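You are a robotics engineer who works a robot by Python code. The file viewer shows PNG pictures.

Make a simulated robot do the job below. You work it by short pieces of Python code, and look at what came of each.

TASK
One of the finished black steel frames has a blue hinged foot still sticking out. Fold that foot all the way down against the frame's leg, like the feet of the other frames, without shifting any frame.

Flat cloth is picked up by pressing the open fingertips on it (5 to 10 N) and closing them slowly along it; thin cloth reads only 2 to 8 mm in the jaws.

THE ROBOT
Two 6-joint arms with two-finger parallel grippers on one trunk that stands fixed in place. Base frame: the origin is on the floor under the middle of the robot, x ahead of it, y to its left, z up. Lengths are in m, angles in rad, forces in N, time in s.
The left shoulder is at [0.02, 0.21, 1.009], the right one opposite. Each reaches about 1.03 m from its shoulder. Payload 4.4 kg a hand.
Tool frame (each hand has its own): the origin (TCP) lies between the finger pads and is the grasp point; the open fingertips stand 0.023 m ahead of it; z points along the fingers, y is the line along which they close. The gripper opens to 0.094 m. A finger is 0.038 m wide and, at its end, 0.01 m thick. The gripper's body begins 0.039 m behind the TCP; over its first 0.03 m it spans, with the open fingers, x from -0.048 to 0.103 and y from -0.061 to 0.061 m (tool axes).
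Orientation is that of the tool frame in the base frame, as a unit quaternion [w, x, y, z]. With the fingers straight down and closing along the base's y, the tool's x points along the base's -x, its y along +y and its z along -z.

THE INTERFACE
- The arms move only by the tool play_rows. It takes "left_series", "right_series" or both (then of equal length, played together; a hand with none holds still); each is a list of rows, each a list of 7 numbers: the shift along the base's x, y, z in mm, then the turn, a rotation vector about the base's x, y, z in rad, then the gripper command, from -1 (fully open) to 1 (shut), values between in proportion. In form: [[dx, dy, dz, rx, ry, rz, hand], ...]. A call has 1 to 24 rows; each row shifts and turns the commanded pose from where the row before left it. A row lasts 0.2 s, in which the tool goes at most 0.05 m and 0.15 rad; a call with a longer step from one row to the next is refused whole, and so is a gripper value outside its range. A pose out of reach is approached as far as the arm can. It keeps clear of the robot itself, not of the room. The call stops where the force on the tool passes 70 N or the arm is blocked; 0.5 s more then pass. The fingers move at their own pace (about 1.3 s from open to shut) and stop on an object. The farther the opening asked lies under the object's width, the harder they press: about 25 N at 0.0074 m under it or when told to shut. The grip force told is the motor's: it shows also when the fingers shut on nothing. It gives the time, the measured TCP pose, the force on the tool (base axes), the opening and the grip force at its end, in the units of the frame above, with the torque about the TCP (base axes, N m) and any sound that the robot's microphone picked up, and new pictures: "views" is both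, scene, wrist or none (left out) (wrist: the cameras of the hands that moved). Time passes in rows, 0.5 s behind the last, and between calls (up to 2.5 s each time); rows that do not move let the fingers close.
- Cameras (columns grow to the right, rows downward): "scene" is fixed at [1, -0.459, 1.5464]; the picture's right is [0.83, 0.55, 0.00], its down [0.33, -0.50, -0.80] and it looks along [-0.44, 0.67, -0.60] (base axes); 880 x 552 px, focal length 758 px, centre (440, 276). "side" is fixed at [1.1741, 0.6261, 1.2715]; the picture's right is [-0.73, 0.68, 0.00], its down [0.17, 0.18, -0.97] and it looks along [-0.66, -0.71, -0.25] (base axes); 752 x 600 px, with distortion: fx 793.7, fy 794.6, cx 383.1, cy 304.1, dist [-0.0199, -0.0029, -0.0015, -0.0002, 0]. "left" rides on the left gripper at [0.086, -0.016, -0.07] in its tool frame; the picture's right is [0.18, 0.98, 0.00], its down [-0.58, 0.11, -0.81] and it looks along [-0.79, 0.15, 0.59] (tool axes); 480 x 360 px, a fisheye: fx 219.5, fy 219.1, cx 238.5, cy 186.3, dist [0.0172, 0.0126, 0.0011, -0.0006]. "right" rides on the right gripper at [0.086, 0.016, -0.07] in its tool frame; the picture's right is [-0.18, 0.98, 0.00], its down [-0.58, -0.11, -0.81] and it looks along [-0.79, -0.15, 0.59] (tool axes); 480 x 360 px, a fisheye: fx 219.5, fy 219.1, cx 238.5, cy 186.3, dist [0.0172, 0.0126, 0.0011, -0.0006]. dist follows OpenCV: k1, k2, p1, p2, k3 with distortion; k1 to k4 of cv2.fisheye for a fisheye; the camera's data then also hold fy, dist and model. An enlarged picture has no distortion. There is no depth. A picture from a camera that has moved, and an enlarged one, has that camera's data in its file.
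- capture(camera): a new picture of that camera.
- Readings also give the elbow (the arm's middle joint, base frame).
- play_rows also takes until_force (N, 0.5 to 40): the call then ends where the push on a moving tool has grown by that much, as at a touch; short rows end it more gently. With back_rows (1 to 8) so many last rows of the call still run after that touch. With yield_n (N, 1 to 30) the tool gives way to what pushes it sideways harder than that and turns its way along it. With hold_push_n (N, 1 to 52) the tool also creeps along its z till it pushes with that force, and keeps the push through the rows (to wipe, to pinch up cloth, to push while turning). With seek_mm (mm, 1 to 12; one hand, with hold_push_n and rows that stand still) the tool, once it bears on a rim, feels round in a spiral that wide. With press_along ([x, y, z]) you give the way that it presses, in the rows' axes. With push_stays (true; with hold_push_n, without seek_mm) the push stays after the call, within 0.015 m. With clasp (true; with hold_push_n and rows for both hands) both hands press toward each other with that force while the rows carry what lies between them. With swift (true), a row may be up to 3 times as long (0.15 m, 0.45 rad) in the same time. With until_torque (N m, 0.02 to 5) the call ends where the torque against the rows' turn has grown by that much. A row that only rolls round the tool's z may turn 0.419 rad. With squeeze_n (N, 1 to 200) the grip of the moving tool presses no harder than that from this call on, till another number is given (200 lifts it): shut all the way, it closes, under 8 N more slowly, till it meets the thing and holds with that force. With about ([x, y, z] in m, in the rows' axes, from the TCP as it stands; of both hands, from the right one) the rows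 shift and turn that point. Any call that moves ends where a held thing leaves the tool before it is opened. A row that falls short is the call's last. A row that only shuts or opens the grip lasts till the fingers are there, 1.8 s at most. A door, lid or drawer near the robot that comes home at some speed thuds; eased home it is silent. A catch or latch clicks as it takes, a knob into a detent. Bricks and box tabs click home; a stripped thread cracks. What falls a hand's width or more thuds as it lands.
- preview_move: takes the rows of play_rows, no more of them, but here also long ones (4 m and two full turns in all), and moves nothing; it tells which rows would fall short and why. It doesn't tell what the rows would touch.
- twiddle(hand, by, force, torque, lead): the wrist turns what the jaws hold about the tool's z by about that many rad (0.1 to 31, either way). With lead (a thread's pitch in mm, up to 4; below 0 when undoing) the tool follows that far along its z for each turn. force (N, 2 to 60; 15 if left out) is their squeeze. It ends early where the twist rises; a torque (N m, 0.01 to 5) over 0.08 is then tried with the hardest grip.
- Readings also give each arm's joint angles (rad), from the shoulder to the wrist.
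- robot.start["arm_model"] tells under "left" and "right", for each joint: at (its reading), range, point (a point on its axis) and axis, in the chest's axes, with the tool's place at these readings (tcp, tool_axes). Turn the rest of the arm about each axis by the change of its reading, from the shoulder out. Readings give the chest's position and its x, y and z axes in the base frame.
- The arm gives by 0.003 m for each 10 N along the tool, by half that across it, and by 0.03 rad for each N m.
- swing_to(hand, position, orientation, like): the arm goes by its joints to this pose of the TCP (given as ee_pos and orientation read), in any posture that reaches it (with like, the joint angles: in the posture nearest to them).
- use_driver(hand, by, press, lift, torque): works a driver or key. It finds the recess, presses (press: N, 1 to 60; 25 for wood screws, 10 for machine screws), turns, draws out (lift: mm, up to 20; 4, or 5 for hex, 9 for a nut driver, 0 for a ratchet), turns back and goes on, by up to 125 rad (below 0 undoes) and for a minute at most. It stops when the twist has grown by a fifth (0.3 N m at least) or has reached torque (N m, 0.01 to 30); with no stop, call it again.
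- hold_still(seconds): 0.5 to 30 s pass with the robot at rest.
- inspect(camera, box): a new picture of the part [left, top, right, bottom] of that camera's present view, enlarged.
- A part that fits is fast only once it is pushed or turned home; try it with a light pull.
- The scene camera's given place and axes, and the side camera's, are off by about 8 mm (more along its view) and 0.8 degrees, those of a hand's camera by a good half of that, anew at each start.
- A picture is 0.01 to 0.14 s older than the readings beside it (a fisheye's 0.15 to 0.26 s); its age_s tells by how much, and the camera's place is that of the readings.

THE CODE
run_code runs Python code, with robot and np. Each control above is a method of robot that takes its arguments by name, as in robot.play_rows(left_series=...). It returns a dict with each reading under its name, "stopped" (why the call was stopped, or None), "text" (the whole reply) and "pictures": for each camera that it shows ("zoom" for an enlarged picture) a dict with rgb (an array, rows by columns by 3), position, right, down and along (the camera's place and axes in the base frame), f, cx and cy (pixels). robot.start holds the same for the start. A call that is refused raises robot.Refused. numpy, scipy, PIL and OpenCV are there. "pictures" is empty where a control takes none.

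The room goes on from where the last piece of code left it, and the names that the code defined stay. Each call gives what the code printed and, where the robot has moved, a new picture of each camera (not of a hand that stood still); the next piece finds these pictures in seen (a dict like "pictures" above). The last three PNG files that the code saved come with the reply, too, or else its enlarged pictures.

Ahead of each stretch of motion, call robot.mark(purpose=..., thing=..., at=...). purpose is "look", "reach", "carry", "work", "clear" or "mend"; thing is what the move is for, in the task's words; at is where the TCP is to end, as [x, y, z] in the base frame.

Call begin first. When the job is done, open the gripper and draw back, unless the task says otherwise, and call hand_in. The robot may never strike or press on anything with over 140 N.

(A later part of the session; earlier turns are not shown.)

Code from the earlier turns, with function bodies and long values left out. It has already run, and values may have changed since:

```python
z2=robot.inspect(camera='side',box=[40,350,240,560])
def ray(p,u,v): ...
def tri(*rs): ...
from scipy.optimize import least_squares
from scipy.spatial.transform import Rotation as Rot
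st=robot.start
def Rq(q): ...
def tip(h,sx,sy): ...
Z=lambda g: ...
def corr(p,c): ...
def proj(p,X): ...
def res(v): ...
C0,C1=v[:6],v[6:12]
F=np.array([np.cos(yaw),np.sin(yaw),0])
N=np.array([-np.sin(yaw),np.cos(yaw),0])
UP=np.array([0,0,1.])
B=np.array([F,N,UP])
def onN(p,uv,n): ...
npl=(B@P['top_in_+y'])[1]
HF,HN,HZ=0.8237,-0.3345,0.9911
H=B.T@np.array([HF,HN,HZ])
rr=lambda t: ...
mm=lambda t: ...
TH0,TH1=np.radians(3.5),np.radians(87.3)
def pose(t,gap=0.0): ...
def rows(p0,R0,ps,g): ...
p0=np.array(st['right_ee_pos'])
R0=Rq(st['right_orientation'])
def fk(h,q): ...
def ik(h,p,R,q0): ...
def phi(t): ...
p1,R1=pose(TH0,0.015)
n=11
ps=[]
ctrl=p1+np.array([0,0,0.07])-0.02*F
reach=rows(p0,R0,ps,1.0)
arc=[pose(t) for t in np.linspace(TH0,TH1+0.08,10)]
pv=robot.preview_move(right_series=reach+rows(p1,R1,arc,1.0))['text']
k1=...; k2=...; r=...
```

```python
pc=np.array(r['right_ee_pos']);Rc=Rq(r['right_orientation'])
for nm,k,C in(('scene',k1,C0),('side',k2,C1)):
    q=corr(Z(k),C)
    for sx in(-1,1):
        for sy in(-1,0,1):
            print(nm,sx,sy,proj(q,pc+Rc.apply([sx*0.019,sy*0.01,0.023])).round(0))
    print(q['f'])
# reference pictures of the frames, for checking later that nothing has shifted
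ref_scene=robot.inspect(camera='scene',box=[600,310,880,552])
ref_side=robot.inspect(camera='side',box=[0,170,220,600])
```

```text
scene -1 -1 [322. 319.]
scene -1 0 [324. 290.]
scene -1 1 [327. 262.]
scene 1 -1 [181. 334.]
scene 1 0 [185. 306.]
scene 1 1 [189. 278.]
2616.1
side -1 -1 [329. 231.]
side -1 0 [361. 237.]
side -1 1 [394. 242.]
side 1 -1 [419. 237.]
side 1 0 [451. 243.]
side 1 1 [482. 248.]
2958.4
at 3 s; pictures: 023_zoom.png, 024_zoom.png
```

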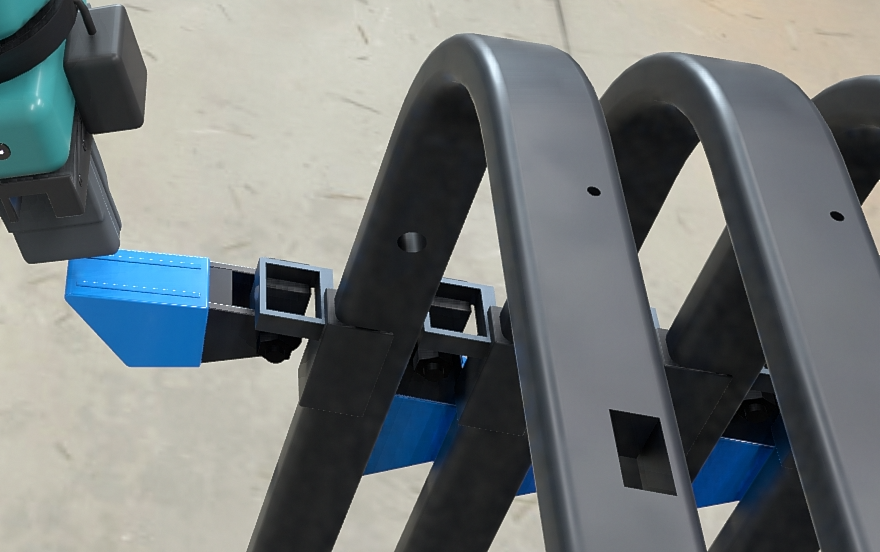

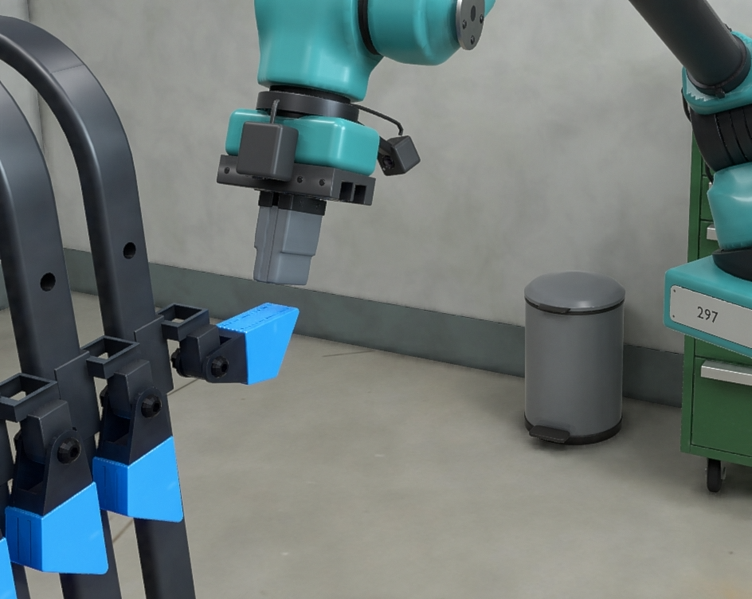

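```python
ps=[pose(TH0,0.010),pose(TH0,0.005),pose(TH0,0.0)]+[pose(t) for t in np.radians(np.linspace(3.5,48,14)[1:])]
rw=rows(p1,R1,ps,1.0)
robot.mark(purpose='work',thing='blue hinged foot',at=[float(x) for x in ps[-1][0]])
r=robot.play_rows(right_series=rw,until_force=12);print(r['text']);print(ps[-1][0])
print('force F,N,UP',B@np.array(r['right_force']))
k1=robot.inspect(camera='scene',box=[600,310,880,552])
k2=robot.inspect(camera='side',box=[40,350,240,560])
```

```text
time: 6.2
left_ee_pos: [0.5117, 0.2522, 1.2081]
left_orientation: [0.001, 0.001, 1.0, 0.0]
left_force: [0.1, 0.2, -0.1]
left_ft_torque: [0.02, 0.02, 0.01]
left_grip_width: 0.0941
left_grip_force: 0.0
left_joint angles: [-0.312, 0.188, 0.0, 1.778, -0.346, 1.302, 0.428]
left_elbow: [0.1403, 0.3274, 1.448]
right_ee_pos: [0.8158, -0.0238, 0.968]
right_orientation: [0.249, -0.188, 0.949, 0.048]
right_force: [-0.6, -0.1, 0.1]
right_ft_torque: [-0.01, -0.03, 0.01]
right_grip_width: 0.0
right_grip_force: 19.8
right_joint angles: [-0.332, 0.953, 0.0, 1.34, -0.578, 0.504, 0.316]
right_elbow: [0.4052, -0.1694, 1.276]
right joints allow a turn about the tool's z of: [2.618, -3.316]
chest position: [0.0007, 0.0007, 1.0087]
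chest axes: [[1.0, 0.0, 0.0], [0.0, 1.0, 0.0], [0.0, 0.0, 1.0]]
[ 0.81450408 -0.02187222  0.96589641]
force F,N,UP [-0.59211346  0.13928982  0.1       ]
at 6 s; pictures: scene, right, side, 026_zoom.png, 027_zoom.png
```

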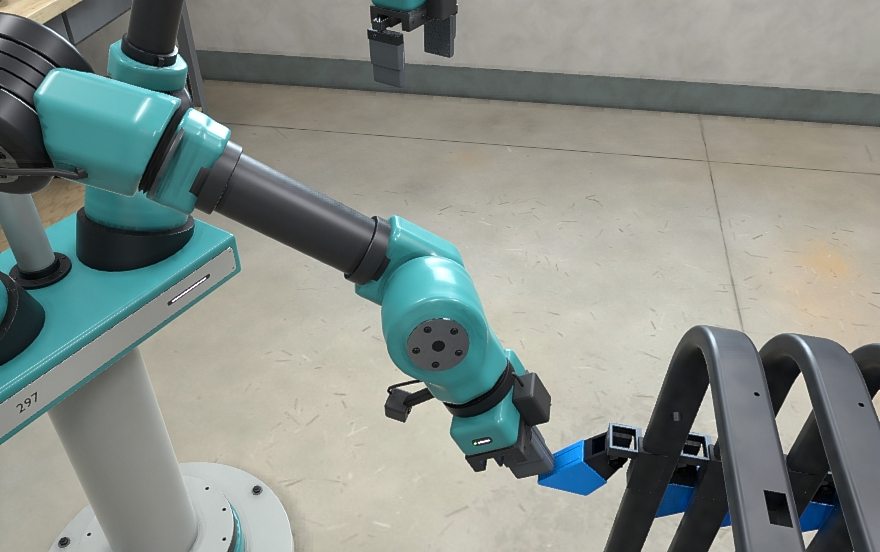

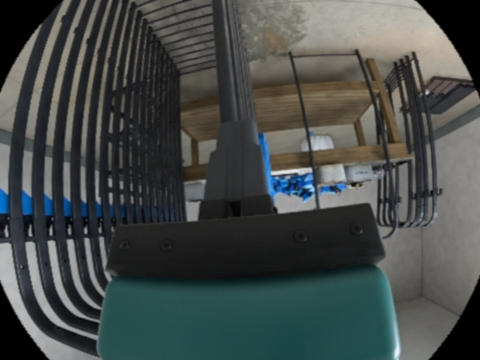

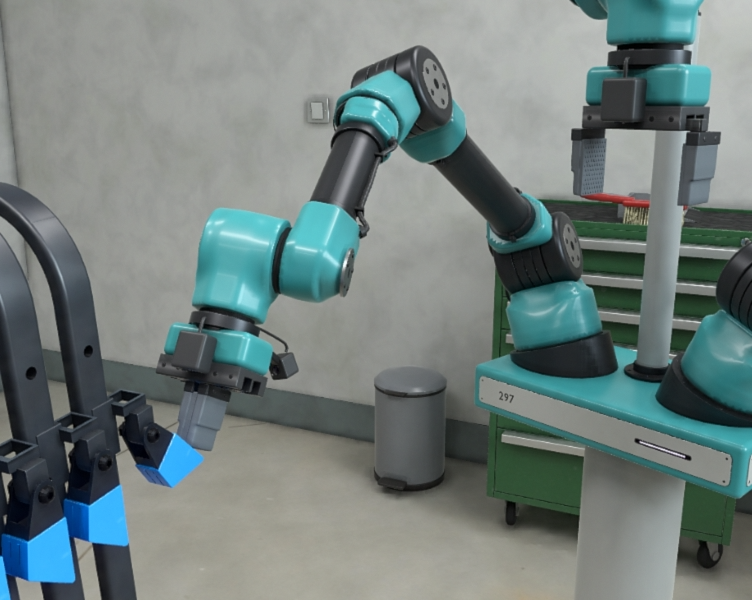

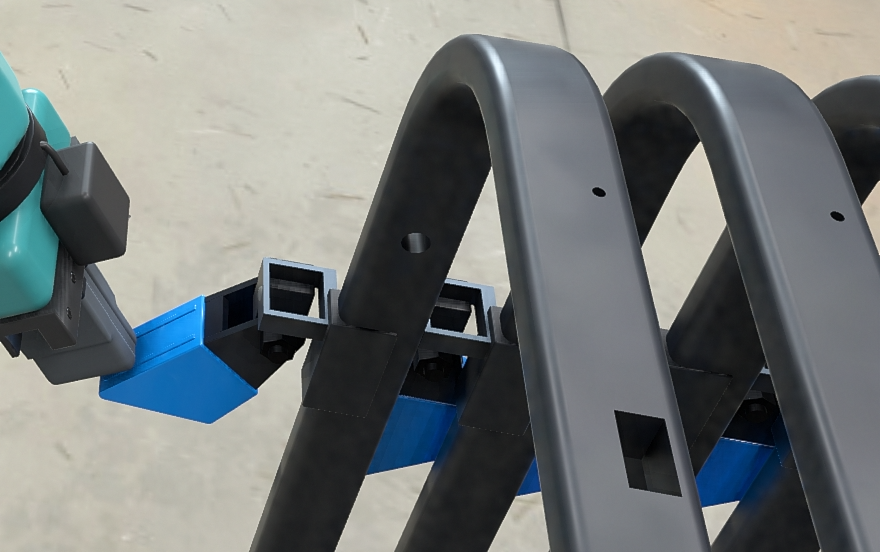

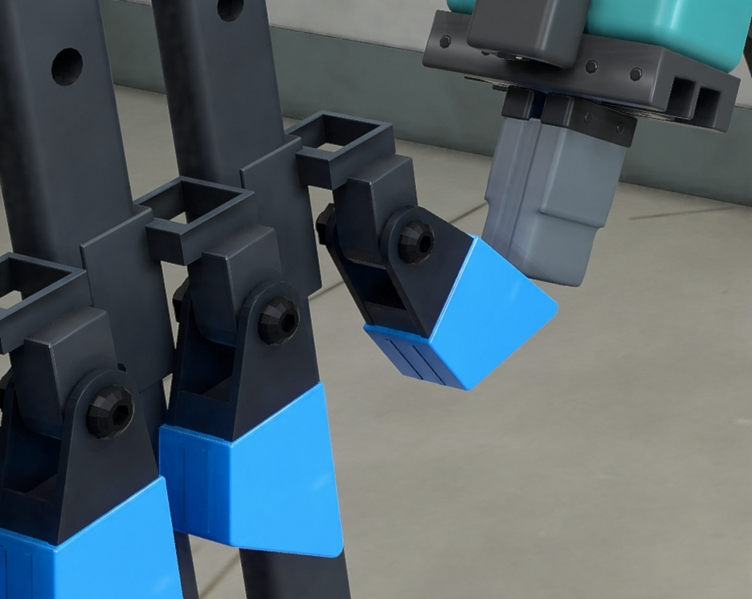

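```python
import cv2
def shift(a,b,box,m=25):
    A=cv2.cvtColor(Z(a)['rgb'],cv2.COLOR_RGB2GRAY).astype(np.float32);Bb=cv2.cvtColor(Z(b)['rgb'],cv2.COLOR_RGB2GRAY).astype(np.float32)
    l,t,rg,bt=box;T=A[t:bt,l:rg];l0,t0=max(l-m,0),max(t-m,0)
    M=cv2.matchTemplate(Bb[t0:bt+m,l0:rg+m],T,cv2.TM_CCOEFF_NORMED);y,x=np.unravel_index(M.argmax(),M.shape)
    sp=lambda a,b,c:0.5*(a-c)/(a-2*b+c)
    return round(float(x+sp(*M[y,x-1:x+2])+l0-l),1),round(float(y+sp(*M[y-1:y+2,x])+t0-t),1),round(float(M.max()),2)
def check(k1,k2):
    print('scene f1 top hole',shift(ref_scene,k1,(578,175,610,207)),'f1 square hole',shift(ref_scene,k1,(600,400,680,500)),'f1 leg hole',shift(ref_scene,k1,(390,225,432,260)),'f2 top hole',shift(ref_scene,k1,(822,200,854,232)))
    print('side f1 bracket',shift(z2,k2,(290,105,400,150)),'f2 hole',shift(z2,k2,(42,40,92,92)),'f2 bolt',shift(z2,k2,(252,295,305,350)))
check(k1,k2)
hs=robot.hold_still(seconds=1.0);print(hs['right_ee_pos'],hs['right_force'],hs['right_ft_torque'],B@np.array(hs['right_force']))
k1=robot.inspect(camera='scene',box=[600,310,880,552])
k2=robot.inspect(camera='side',box=[40,350,240,560])
check(k1,k2)
k3=robot.inspect(camera='scene',box=[600,400,760,500])
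```

```text
scene f1 top hole (5.1, 0.9, 0.99) f1 square hole (5.0, 1.0, 1.0) f1 leg hole (3.9, 0.7, 0.98) f2 top hole (0.2, 0.1, 0.99)
side f1 bracket (-3.2, 1.5, 0.97) f2 hole (-0.3, -0.0, 1.0) f2 bolt (-0.2, -0.0, 0.99)
[0.8159, -0.0239, 0.9681] [0.5, 0.6, -0.1] [0.01, 0.04, 0.01] [ 0.69281267  0.36056983 -0.1       ]
scene f1 top hole (5.1, 0.9, 0.99) f1 square hole (5.0, 1.1, 1.0) f1 leg hole (3.8, 0.7, 0.98) f2 top hole (0.2, 0.0, 0.99)
side f1 bracket (-2.4, 1.3, 0.98) f2 hole (-0.3, 0.0, 0.99) f2 bolt (-0.2, -0.1, 0.98)
at 7 s; pictures: scene, side, 030_zoom.png, 031_zoom.png, 032_zoom.png
```

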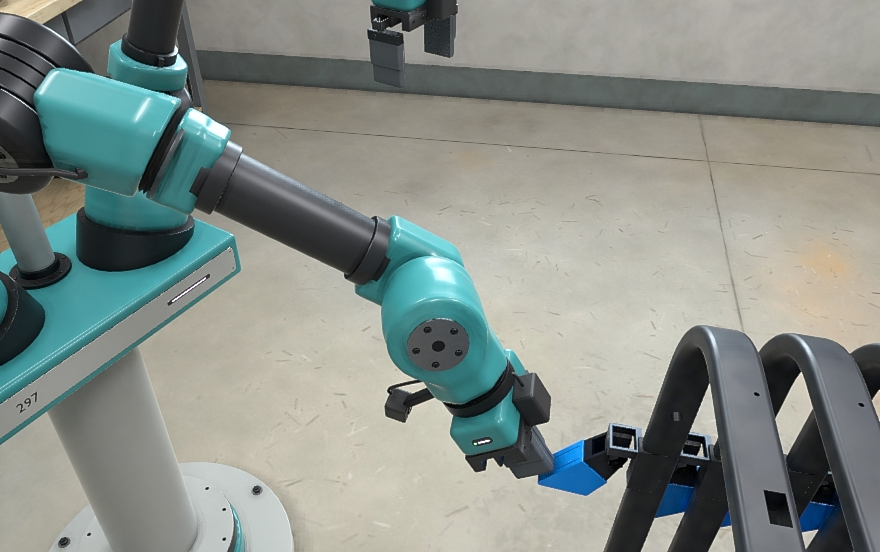

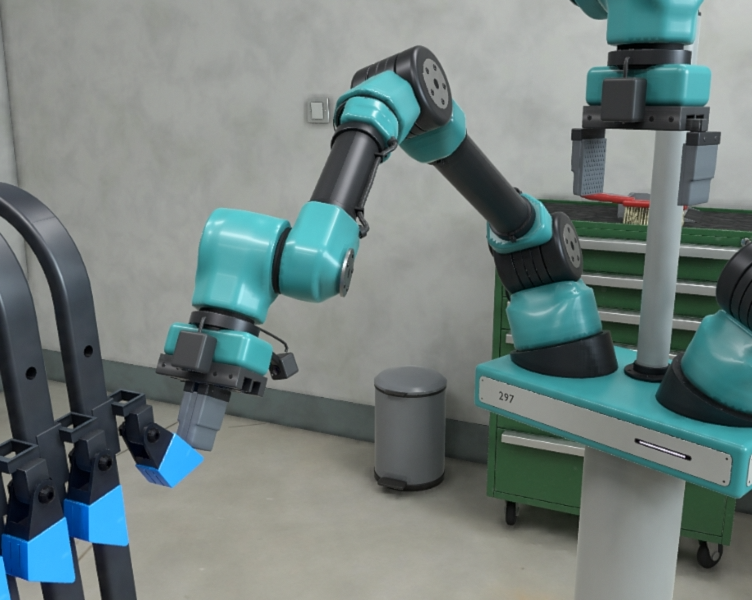

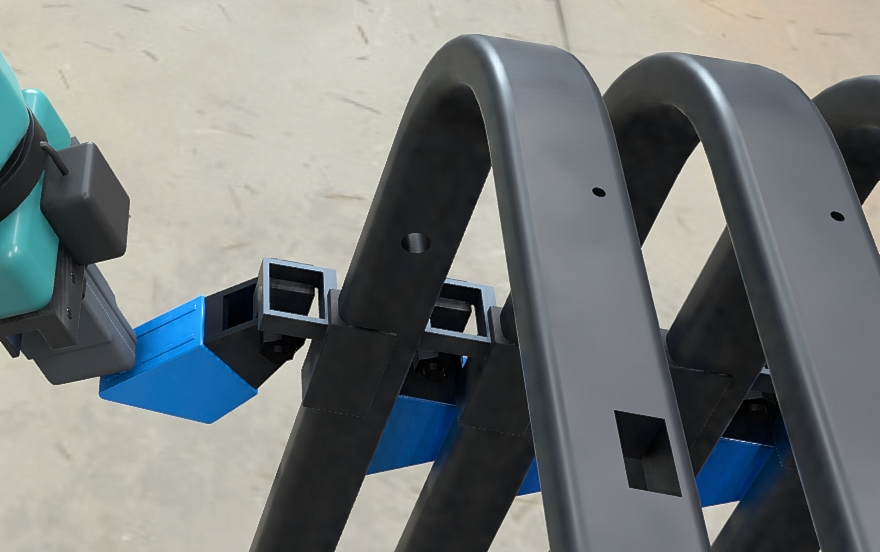

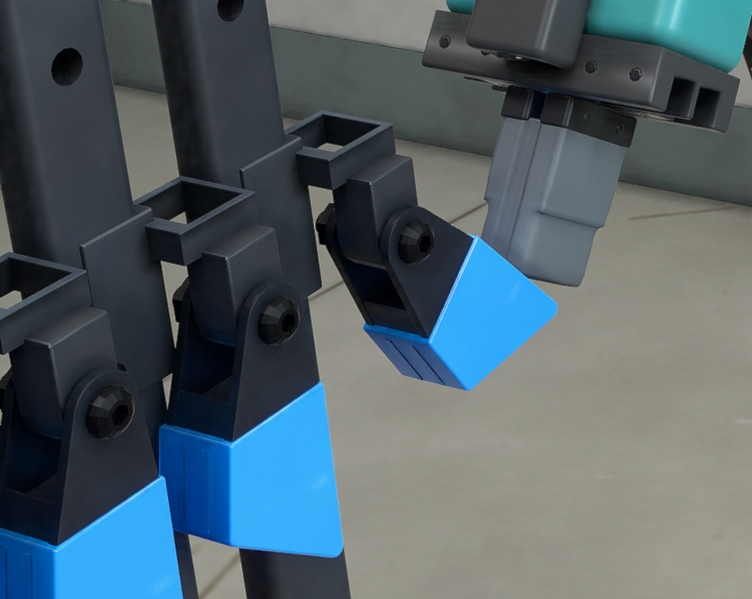

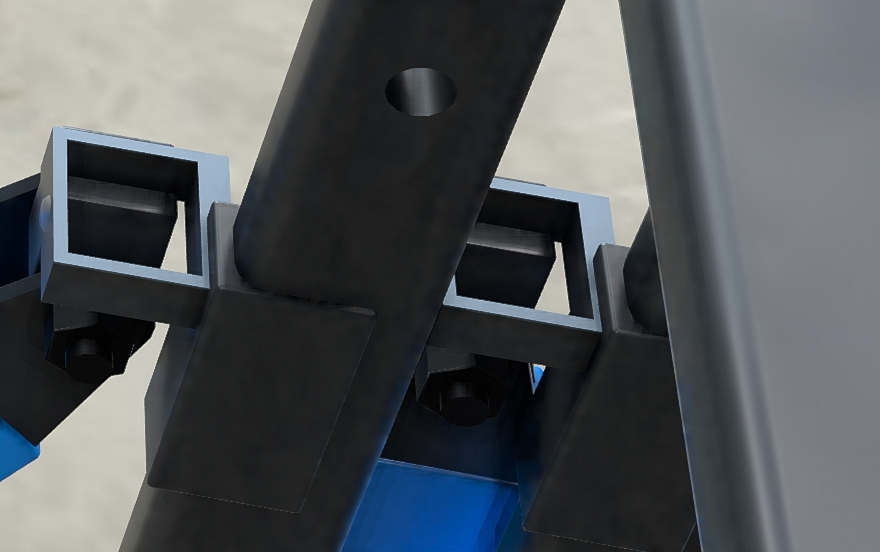

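```python
def footang(k2,a,b):
    q=corr(Z(k2),C1);A=onN(q,a,npl);Bp=onN(q,b,npl);d=Bp-A
    return np.degrees(np.arctan2(-d[2],-d[0])).round(1),A.round(4),Bp.round(4)
print('now',footang(k2,(476,235),(559,306)))
print('f2',footang(k2,(321,382),(345,556)),'f2 short',footang(k2,(232,442),(230,547)))
print('start',footang(z2,(471,170),(582,120)))
pcmd,Rcmd=ps[-1]
ps=[pose(t) for t in np.radians(np.linspace(48,78,13)[1:])]
rw=rows(pcmd,Rcmd,ps,1.0)
robot.mark(purpose='work',thing='blue hinged foot',at=[float(x) for x in ps[-1][0]])
r=robot.play_rows(right_series=rw,until_force=7);print(r['text']);print(ps[-1][0])
print('force F,N,UP',B@np.array(r['right_force']))
k1=robot.inspect(camera='scene',box=[600,310,880,552])
k2=robot.inspect(camera='side',box=[40,350,240,560]);check(k1,k2)
```

```text
now (np.float64(46.3), array([ 0.7965, -0.3213,  0.9816]), array([ 0.7571, -0.3213,  0.9403]))
f2 (np.float64(86.5), array([ 0.8683, -0.3213,  0.9641]), array([ 0.8647, -0.3213,  0.9056])) f2 short (np.float64(98.3), array([ 0.9035, -0.3213,  0.9623]), array([ 0.9079, -0.3213,  0.9322]))
start (np.float64(3.1), array([ 0.7968, -0.3213,  1.0037]), array([ 0.7391, -0.3213,  1.0006]))
time: 9.9
left_ee_pos: [0.5118, 0.2523, 1.208]
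left_orientation: [0.0, 0.001, 1.0, 0.0]
left_force: [-0.5, 0.2, -0.1]
left_ft_torque: [-0.01, 0.0, 0.0]
left_grip_width: 0.0941
left_grip_force: 0.0
left_joint angles: [-0.312, 0.188, 0.0, 1.778, -0.346, 1.302, 0.428]
left_elbow: [0.1403, 0.3274, 1.448]
right_ee_pos: [0.837, -0.0123, 0.9404]
right_orientation: [0.302, -0.184, 0.933, 0.061]
right_force: [-0.2, 0.4, 0.0]
right_ft_torque: [0.03, 0.01, -0.02]
right_grip_width: 0.0
right_grip_force: 19.7
right_joint angles: [-0.305, 1.002, 0.0, 1.36, -0.754, 0.332, 0.476]
right_elbow: [0.4151, -0.1694, 1.2539]
right joints allow a turn about the tool's z of: [2.443, -3.491]
chest position: [0.0007, 0.0007, 1.0087]
chest axes: [[1.0, 0.0, 0.0], [0.0, 1.0, 0.0], [0.0, 0.0, 1.0]]
[ 0.83662904 -0.01261715  0.94107417]
force F,N,UP [-0.0301452   0.44619644  0.        ]
scene f1 top hole (5.3, 1.1, 0.98) f1 square hole (5.2, 1.1, 0.99) f1 leg hole (4.1, 0.7, 0.99) f2 top hole (0.5, 0.1, 0.97)
side f1 bracket (-3.4, 1.5, 0.97) f2 hole (-0.6, 0.2, 0.99) f2 bolt (-0.5, -0.1, 0.96)
at 10 s; pictures: scene, right, side, 035_zoom.png, 036_zoom.png
```

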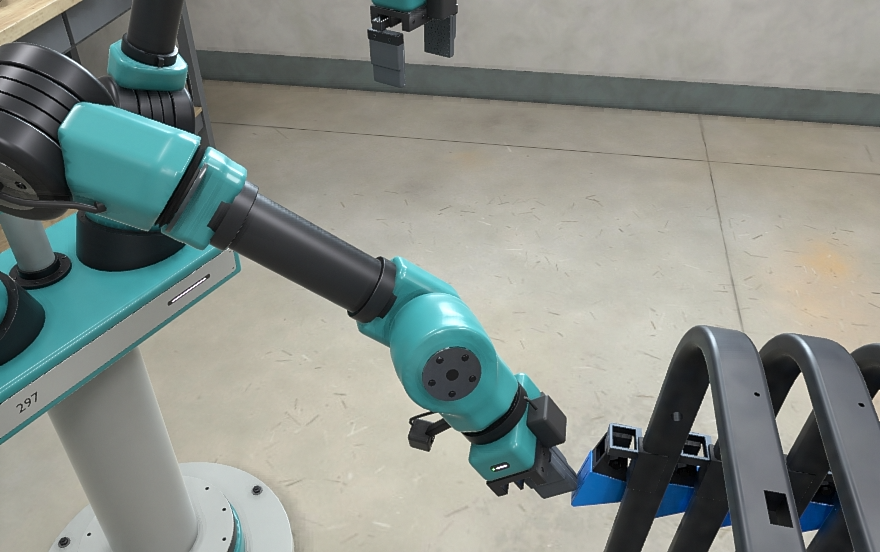

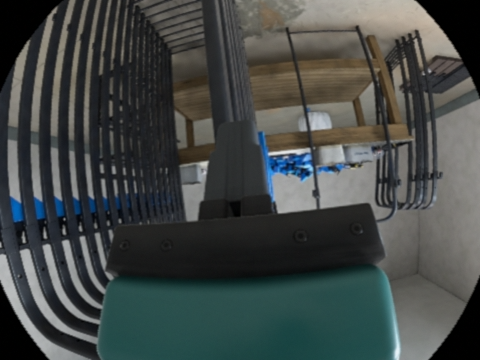

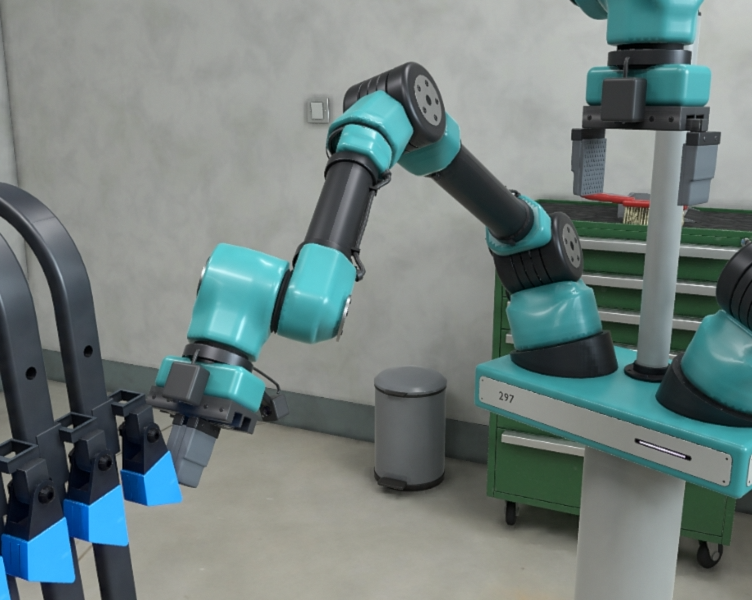

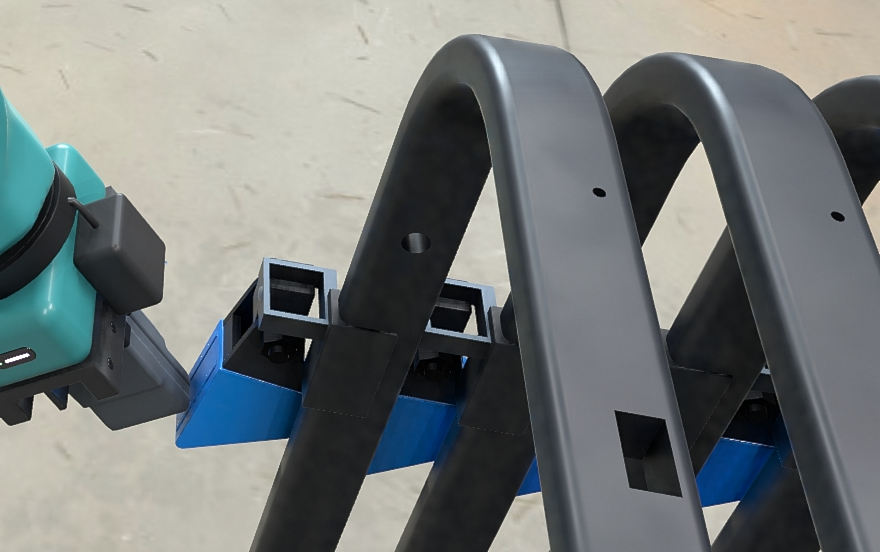

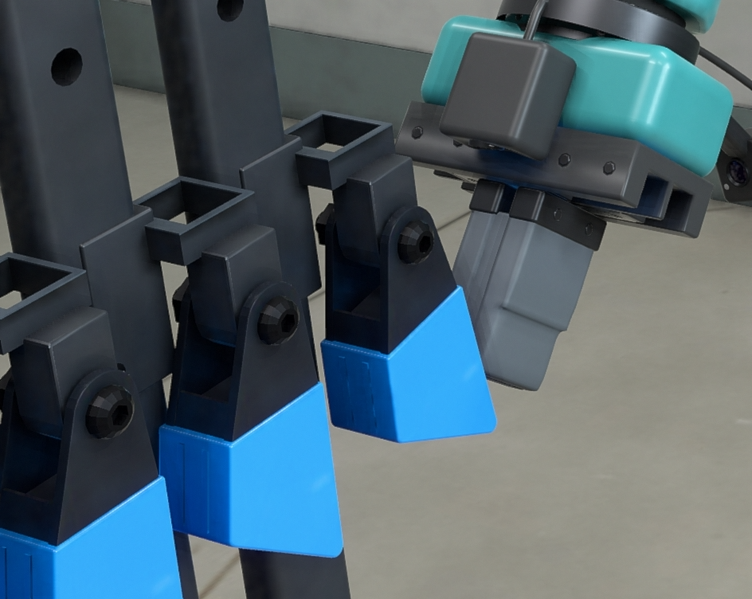

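```python
print('now',footang(k2,(459,286),(498,432)))
pcmd,Rcmd=ps[-1]
angs=[79.5,81,82.5,84,85,86,86.8,87.5,88.1,88.7,89.3,89.8,90.3]
ps=[pose(t) for t in np.radians(angs)]
rw=rows(pcmd,Rcmd,ps,1.0)
robot.mark(purpose='work',thing='blue hinged foot',at=[float(x) for x in ps[-1][0]])
r=robot.play_rows(right_series=rw,until_force=6);print(r['text']);print(ps[-1][0])
print('force F,N,UP',B@np.array(r['right_force']))
k1=robot.inspect(camera='scene',box=[600,310,880,552])
k2=robot.inspect(camera='side',box=[40,350,240,560]);check(k1,k2)
```

```text
now (np.float64(76.4), array([ 0.8062, -0.3213,  0.9682]), array([ 0.7923, -0.3213,  0.9108]))
time: 13.2
left_ee_pos: [0.5116, 0.2524, 1.2081]
left_orientation: [0.0, 0.001, 1.0, 0.0]
left_force: [-0.1, 0.3, 0.4]
left_ft_torque: [0.0, 0.04, 0.02]
left_grip_width: 0.0941
left_grip_force: 0.1
left_joint angles: [-0.312, 0.188, 0.0, 1.778, -0.346, 1.302, 0.428]
left_elbow: [0.1403, 0.3274, 1.448]
right_ee_pos: [0.8472, -0.0087, 0.937]
right_orientation: [0.322, -0.184, 0.926, 0.066]
right_force: [-1.1, -0.8, -0.4]
right_ft_torque: [-0.01, -0.01, 0.01]
right_grip_width: 0.0
right_grip_force: 19.4
right_joint angles: [-0.295, 1.019, 0.0, 1.356, -0.852, 0.279, 0.56]
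right_elbow: [0.425, -0.1653, 1.2499]
right joints allow a turn about the tool's z of: [2.443, -3.665]
chest position: [0.0007, 0.0007, 1.0087]
chest axes: [[1.0, 0.0001, 0.0], [-0.0001, 1.0, 0.0], [0.0, 0.0, 1.0]]
stopped in row 13 (right hand): the force on the tool changed by as much as was asked; the commanded pose now lies on the row's line, as far along as the tool got
[ 0.84822429 -0.00776675  0.93511937]
force F,N,UP [-1.32351673 -0.31353383 -0.4       ]
scene f1 top hole (5.8, 1.4, 0.97) f1 square hole (6.1, 1.7, 0.99) f1 leg hole (4.5, 0.9, 0.98) f2 top hole (0.9, 0.4, 0.97)
side f1 bracket (-3.7, 1.8, 0.98) f2 hole (-1.1, 0.2, 1.0) f2 bolt (-1.0, 0.3, 0.96)
at 13 s; pictures: scene, right, side, 039_zoom.png, 040_zoom.png
```

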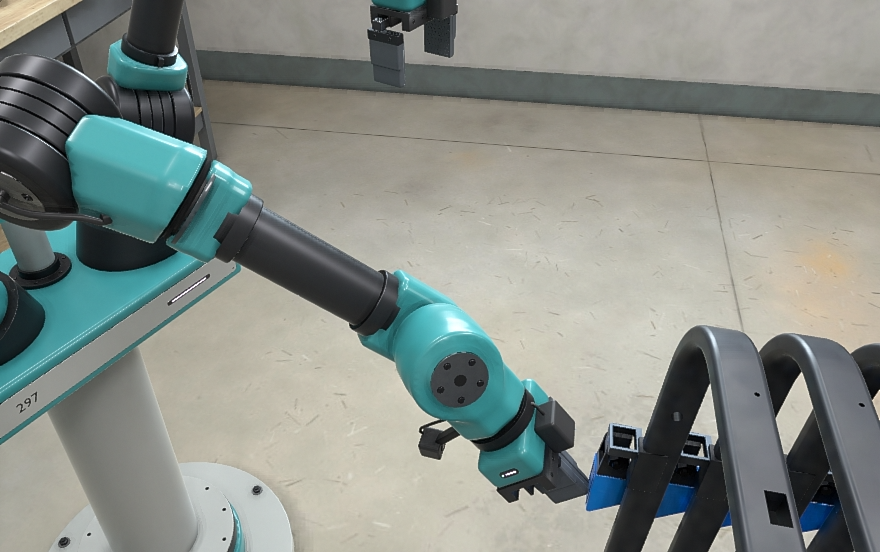

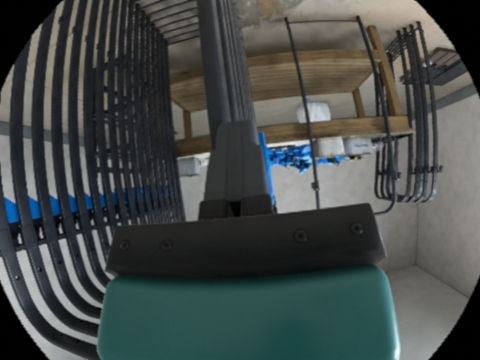

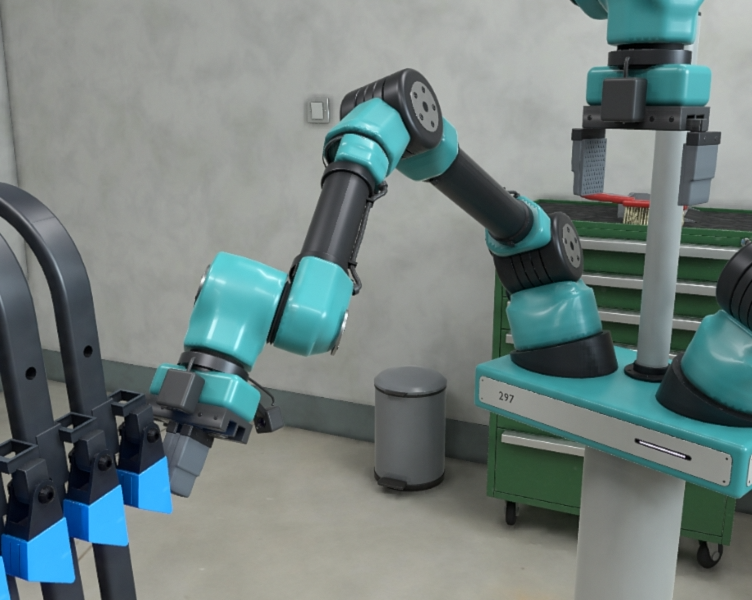

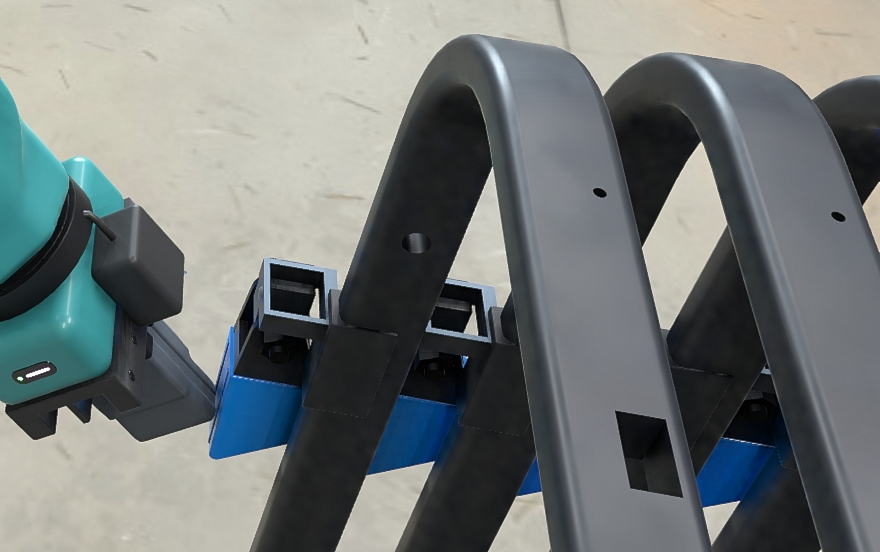

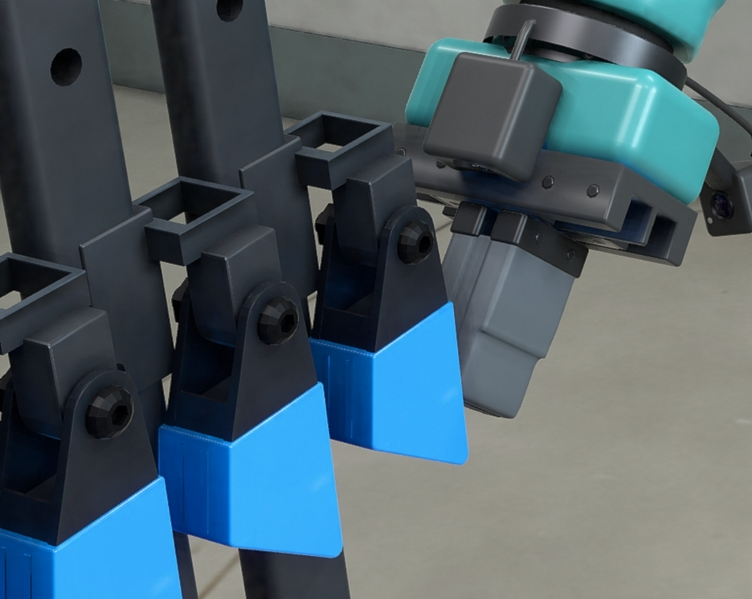

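```python
def edge_ang(k,a,b):
    p=corr(Z(k),C1);im=p['rgb'].astype(float);bl=im[...,2]-im[...,0]
    A=proj(p,B.T@np.array([a[0],npl,a[1]]));Bp=proj(p,B.T@np.array([b[0],npl,b[1]]));Q=[]
    for s in np.linspace(0.12,0.85,40):
        c=A+(Bp-A)*s;y=int(round(c[1]));x0=int(c[0])-20;row=bl[y,x0:x0+45]
        th=(row[:5].mean()+row[-5:].mean())/2;i=np.where((row[:-1]>th)&(row[1:]<=th))[0]
        if len(i): i=i[-1];Q.append(onN(p,(x0+i+(row[i]-th)/(row[i]-row[i+1]),y),npl))
    Q=np.array(Q);c=np.polyfit(Q[:,2],Q[:,0],1)
    return round(90-np.degrees(np.arctan(c[0])),2),round(np.polyval(c,0.935),4),len(Q)
def feet():
    k=robot.inspect(camera='side',box=[0,420,200,600])
    for i in range(3): print('foot',i+1,edge_ang(k,(0.8085+0.06*i,0.9641),(0.805+0.06*i,0.9056)))
feet()
```

```text
foot 1 (np.float64(87.45), np.float64(0.8085), 40)
foot 2 (np.float64(87.07), np.float64(0.8666), 40)
foot 3 (np.float64(86.99), np.float64(0.9266), 40)
at 13 s; pictures: 042_zoom.png
```

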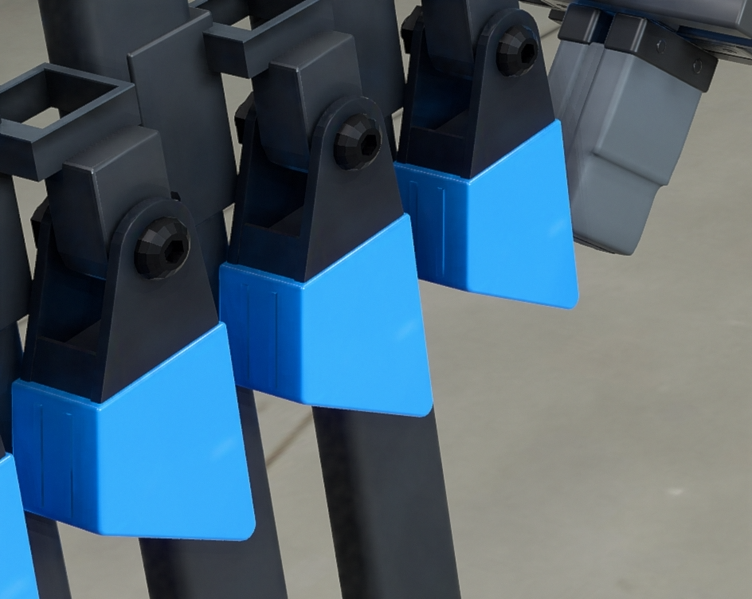

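```python
pc=np.array(r['right_ee_pos']);Rc=Rq(r['right_orientation'])
f=np.radians(20);R2=Rot.from_matrix(np.array([rr(f),N,-mm(f)]).T)
p2=pc-0.14*F+0.10*UP;ctrl=pc-0.08*F+0.01*UP
n=9;ps=[];g=[]
for i in range(1,n+1):
    s=i/n;s=s*s*(3-2*s)
    ps.append(((1-s)**2*pc+2*s*(1-s)*ctrl+s*s*p2,Rot.from_rotvec((R2*Rc.inv()).as_rotvec()*s*s)*Rc));g.append(1.0 if i<3 else -1.0)
rw=rows(pc,Rc,ps,g)
pv=robot.preview_move(right_series=rw)['text'];print(pv)
if 'would fall short' not in pv:
    robot.mark(purpose='clear',thing='blue hinged foot',at=[float(x) for x in p2])
    r=robot.play_rows(right_series=rw);print(r['text'])
    k1=robot.inspect(camera='scene',box=[600,310,880,552])
    k2=robot.inspect(camera='side',box=[40,350,240,560]);check(k1,k2);feet()
```

```text
every row is in reach
time: 15.2
left_ee_pos: [0.5117, 0.2522, 1.2081]
left_orientation: [0.0, 0.001, 1.0, 0.0]
left_force: [0.0, 0.3, 0.5]
left_ft_torque: [-0.02, -0.06, -0.01]
left_grip_width: 0.0941
left_grip_force: 0.0
left_joint angles: [-0.312, 0.188, 0.0, 1.777, -0.346, 1.302, 0.428]
left_elbow: [0.1403, 0.3274, 1.448]
right_ee_pos: [0.7172, -0.0639, 1.037]
right_orientation: [0.172, -0.194, 0.965, 0.035]
right_force: [-0.1, 0.0, 1.1]
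right_ft_torque: [0.02, 0.01, -0.01]
right_grip_width: 0.0939
right_grip_force: 0.0
right_joint angles: [-0.37, 0.709, 0.0, 1.581, -0.499, 0.674, 0.281]
right_elbow: [0.3318, -0.2078, 1.3604]
right joints allow a turn about the tool's z of: [2.618, -3.316]
chest position: [0.0007, 0.0007, 1.0087]
chest axes: [[1.0, 0.0, 0.0], [0.0, 1.0, 0.0], [0.0, 0.0, 1.0]]
scene f1 top hole (5.5, 1.2, 0.96) f1 square hole (5.9, 1.9, 0.99) f1 leg hole (4.2, 0.9, 0.99) f2 top hole (0.9, 0.5, 0.96)
side f1 bracket (-3.6, 1.7, 0.98) f2 hole (-1.1, 0.3, 1.0) f2 bolt (-1.0, 0.3, 0.96)
foot 1 (np.float64(87.35), np.float64(0.8084), 40)
foot 2 (np.float64(87.07), np.float64(0.8666), 40)
foot 3 (np.float64(87.0), np.float64(0.9266), 40)
at 15 s; pictures: scene, right, side, 045_zoom.png, 046_zoom.png, 047_zoom.png
```

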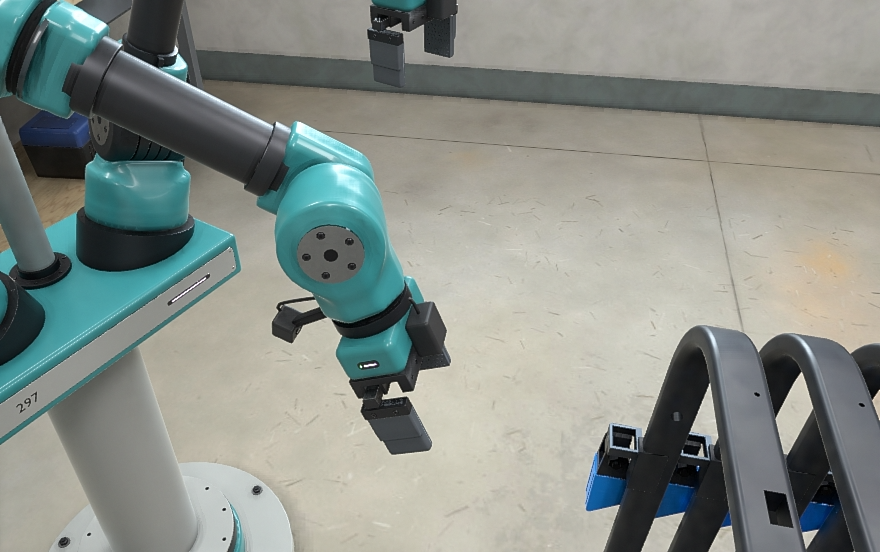

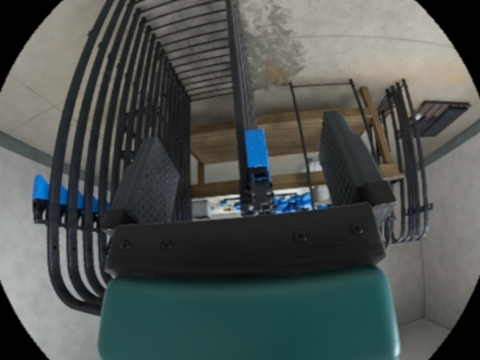

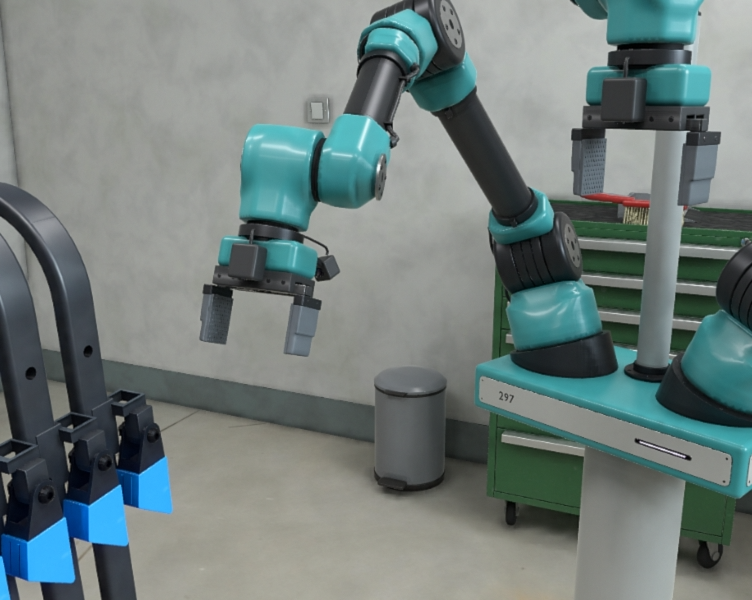

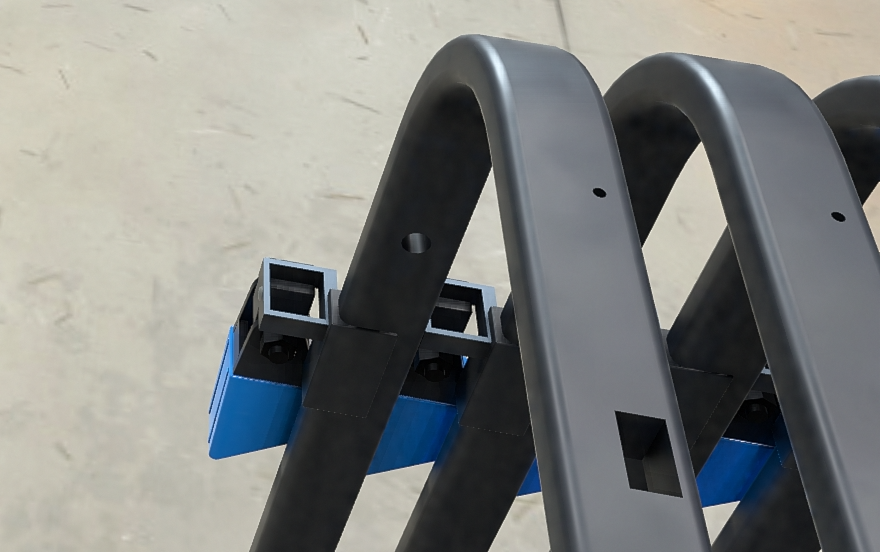

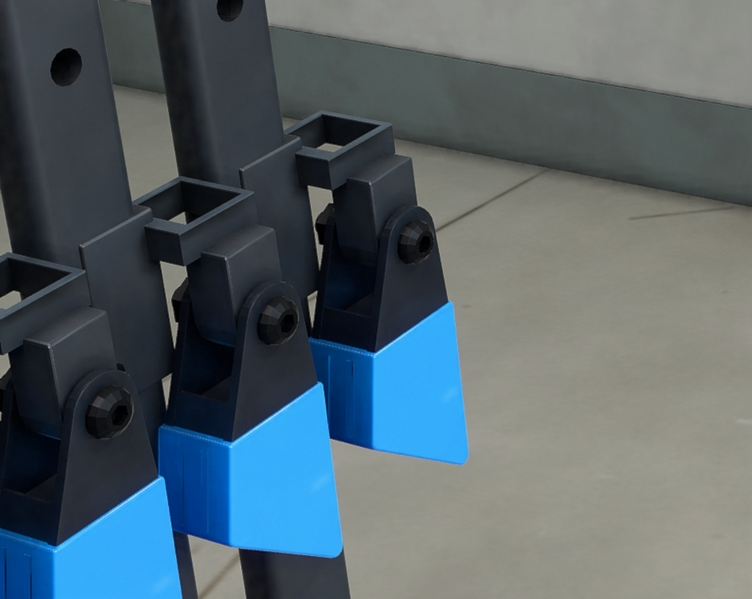

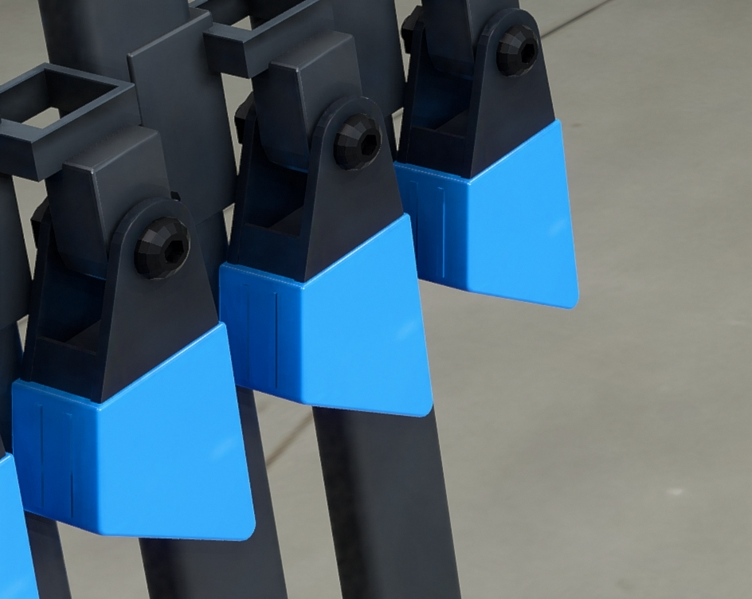

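Request:
hand_in()

```text
Handed in.
```

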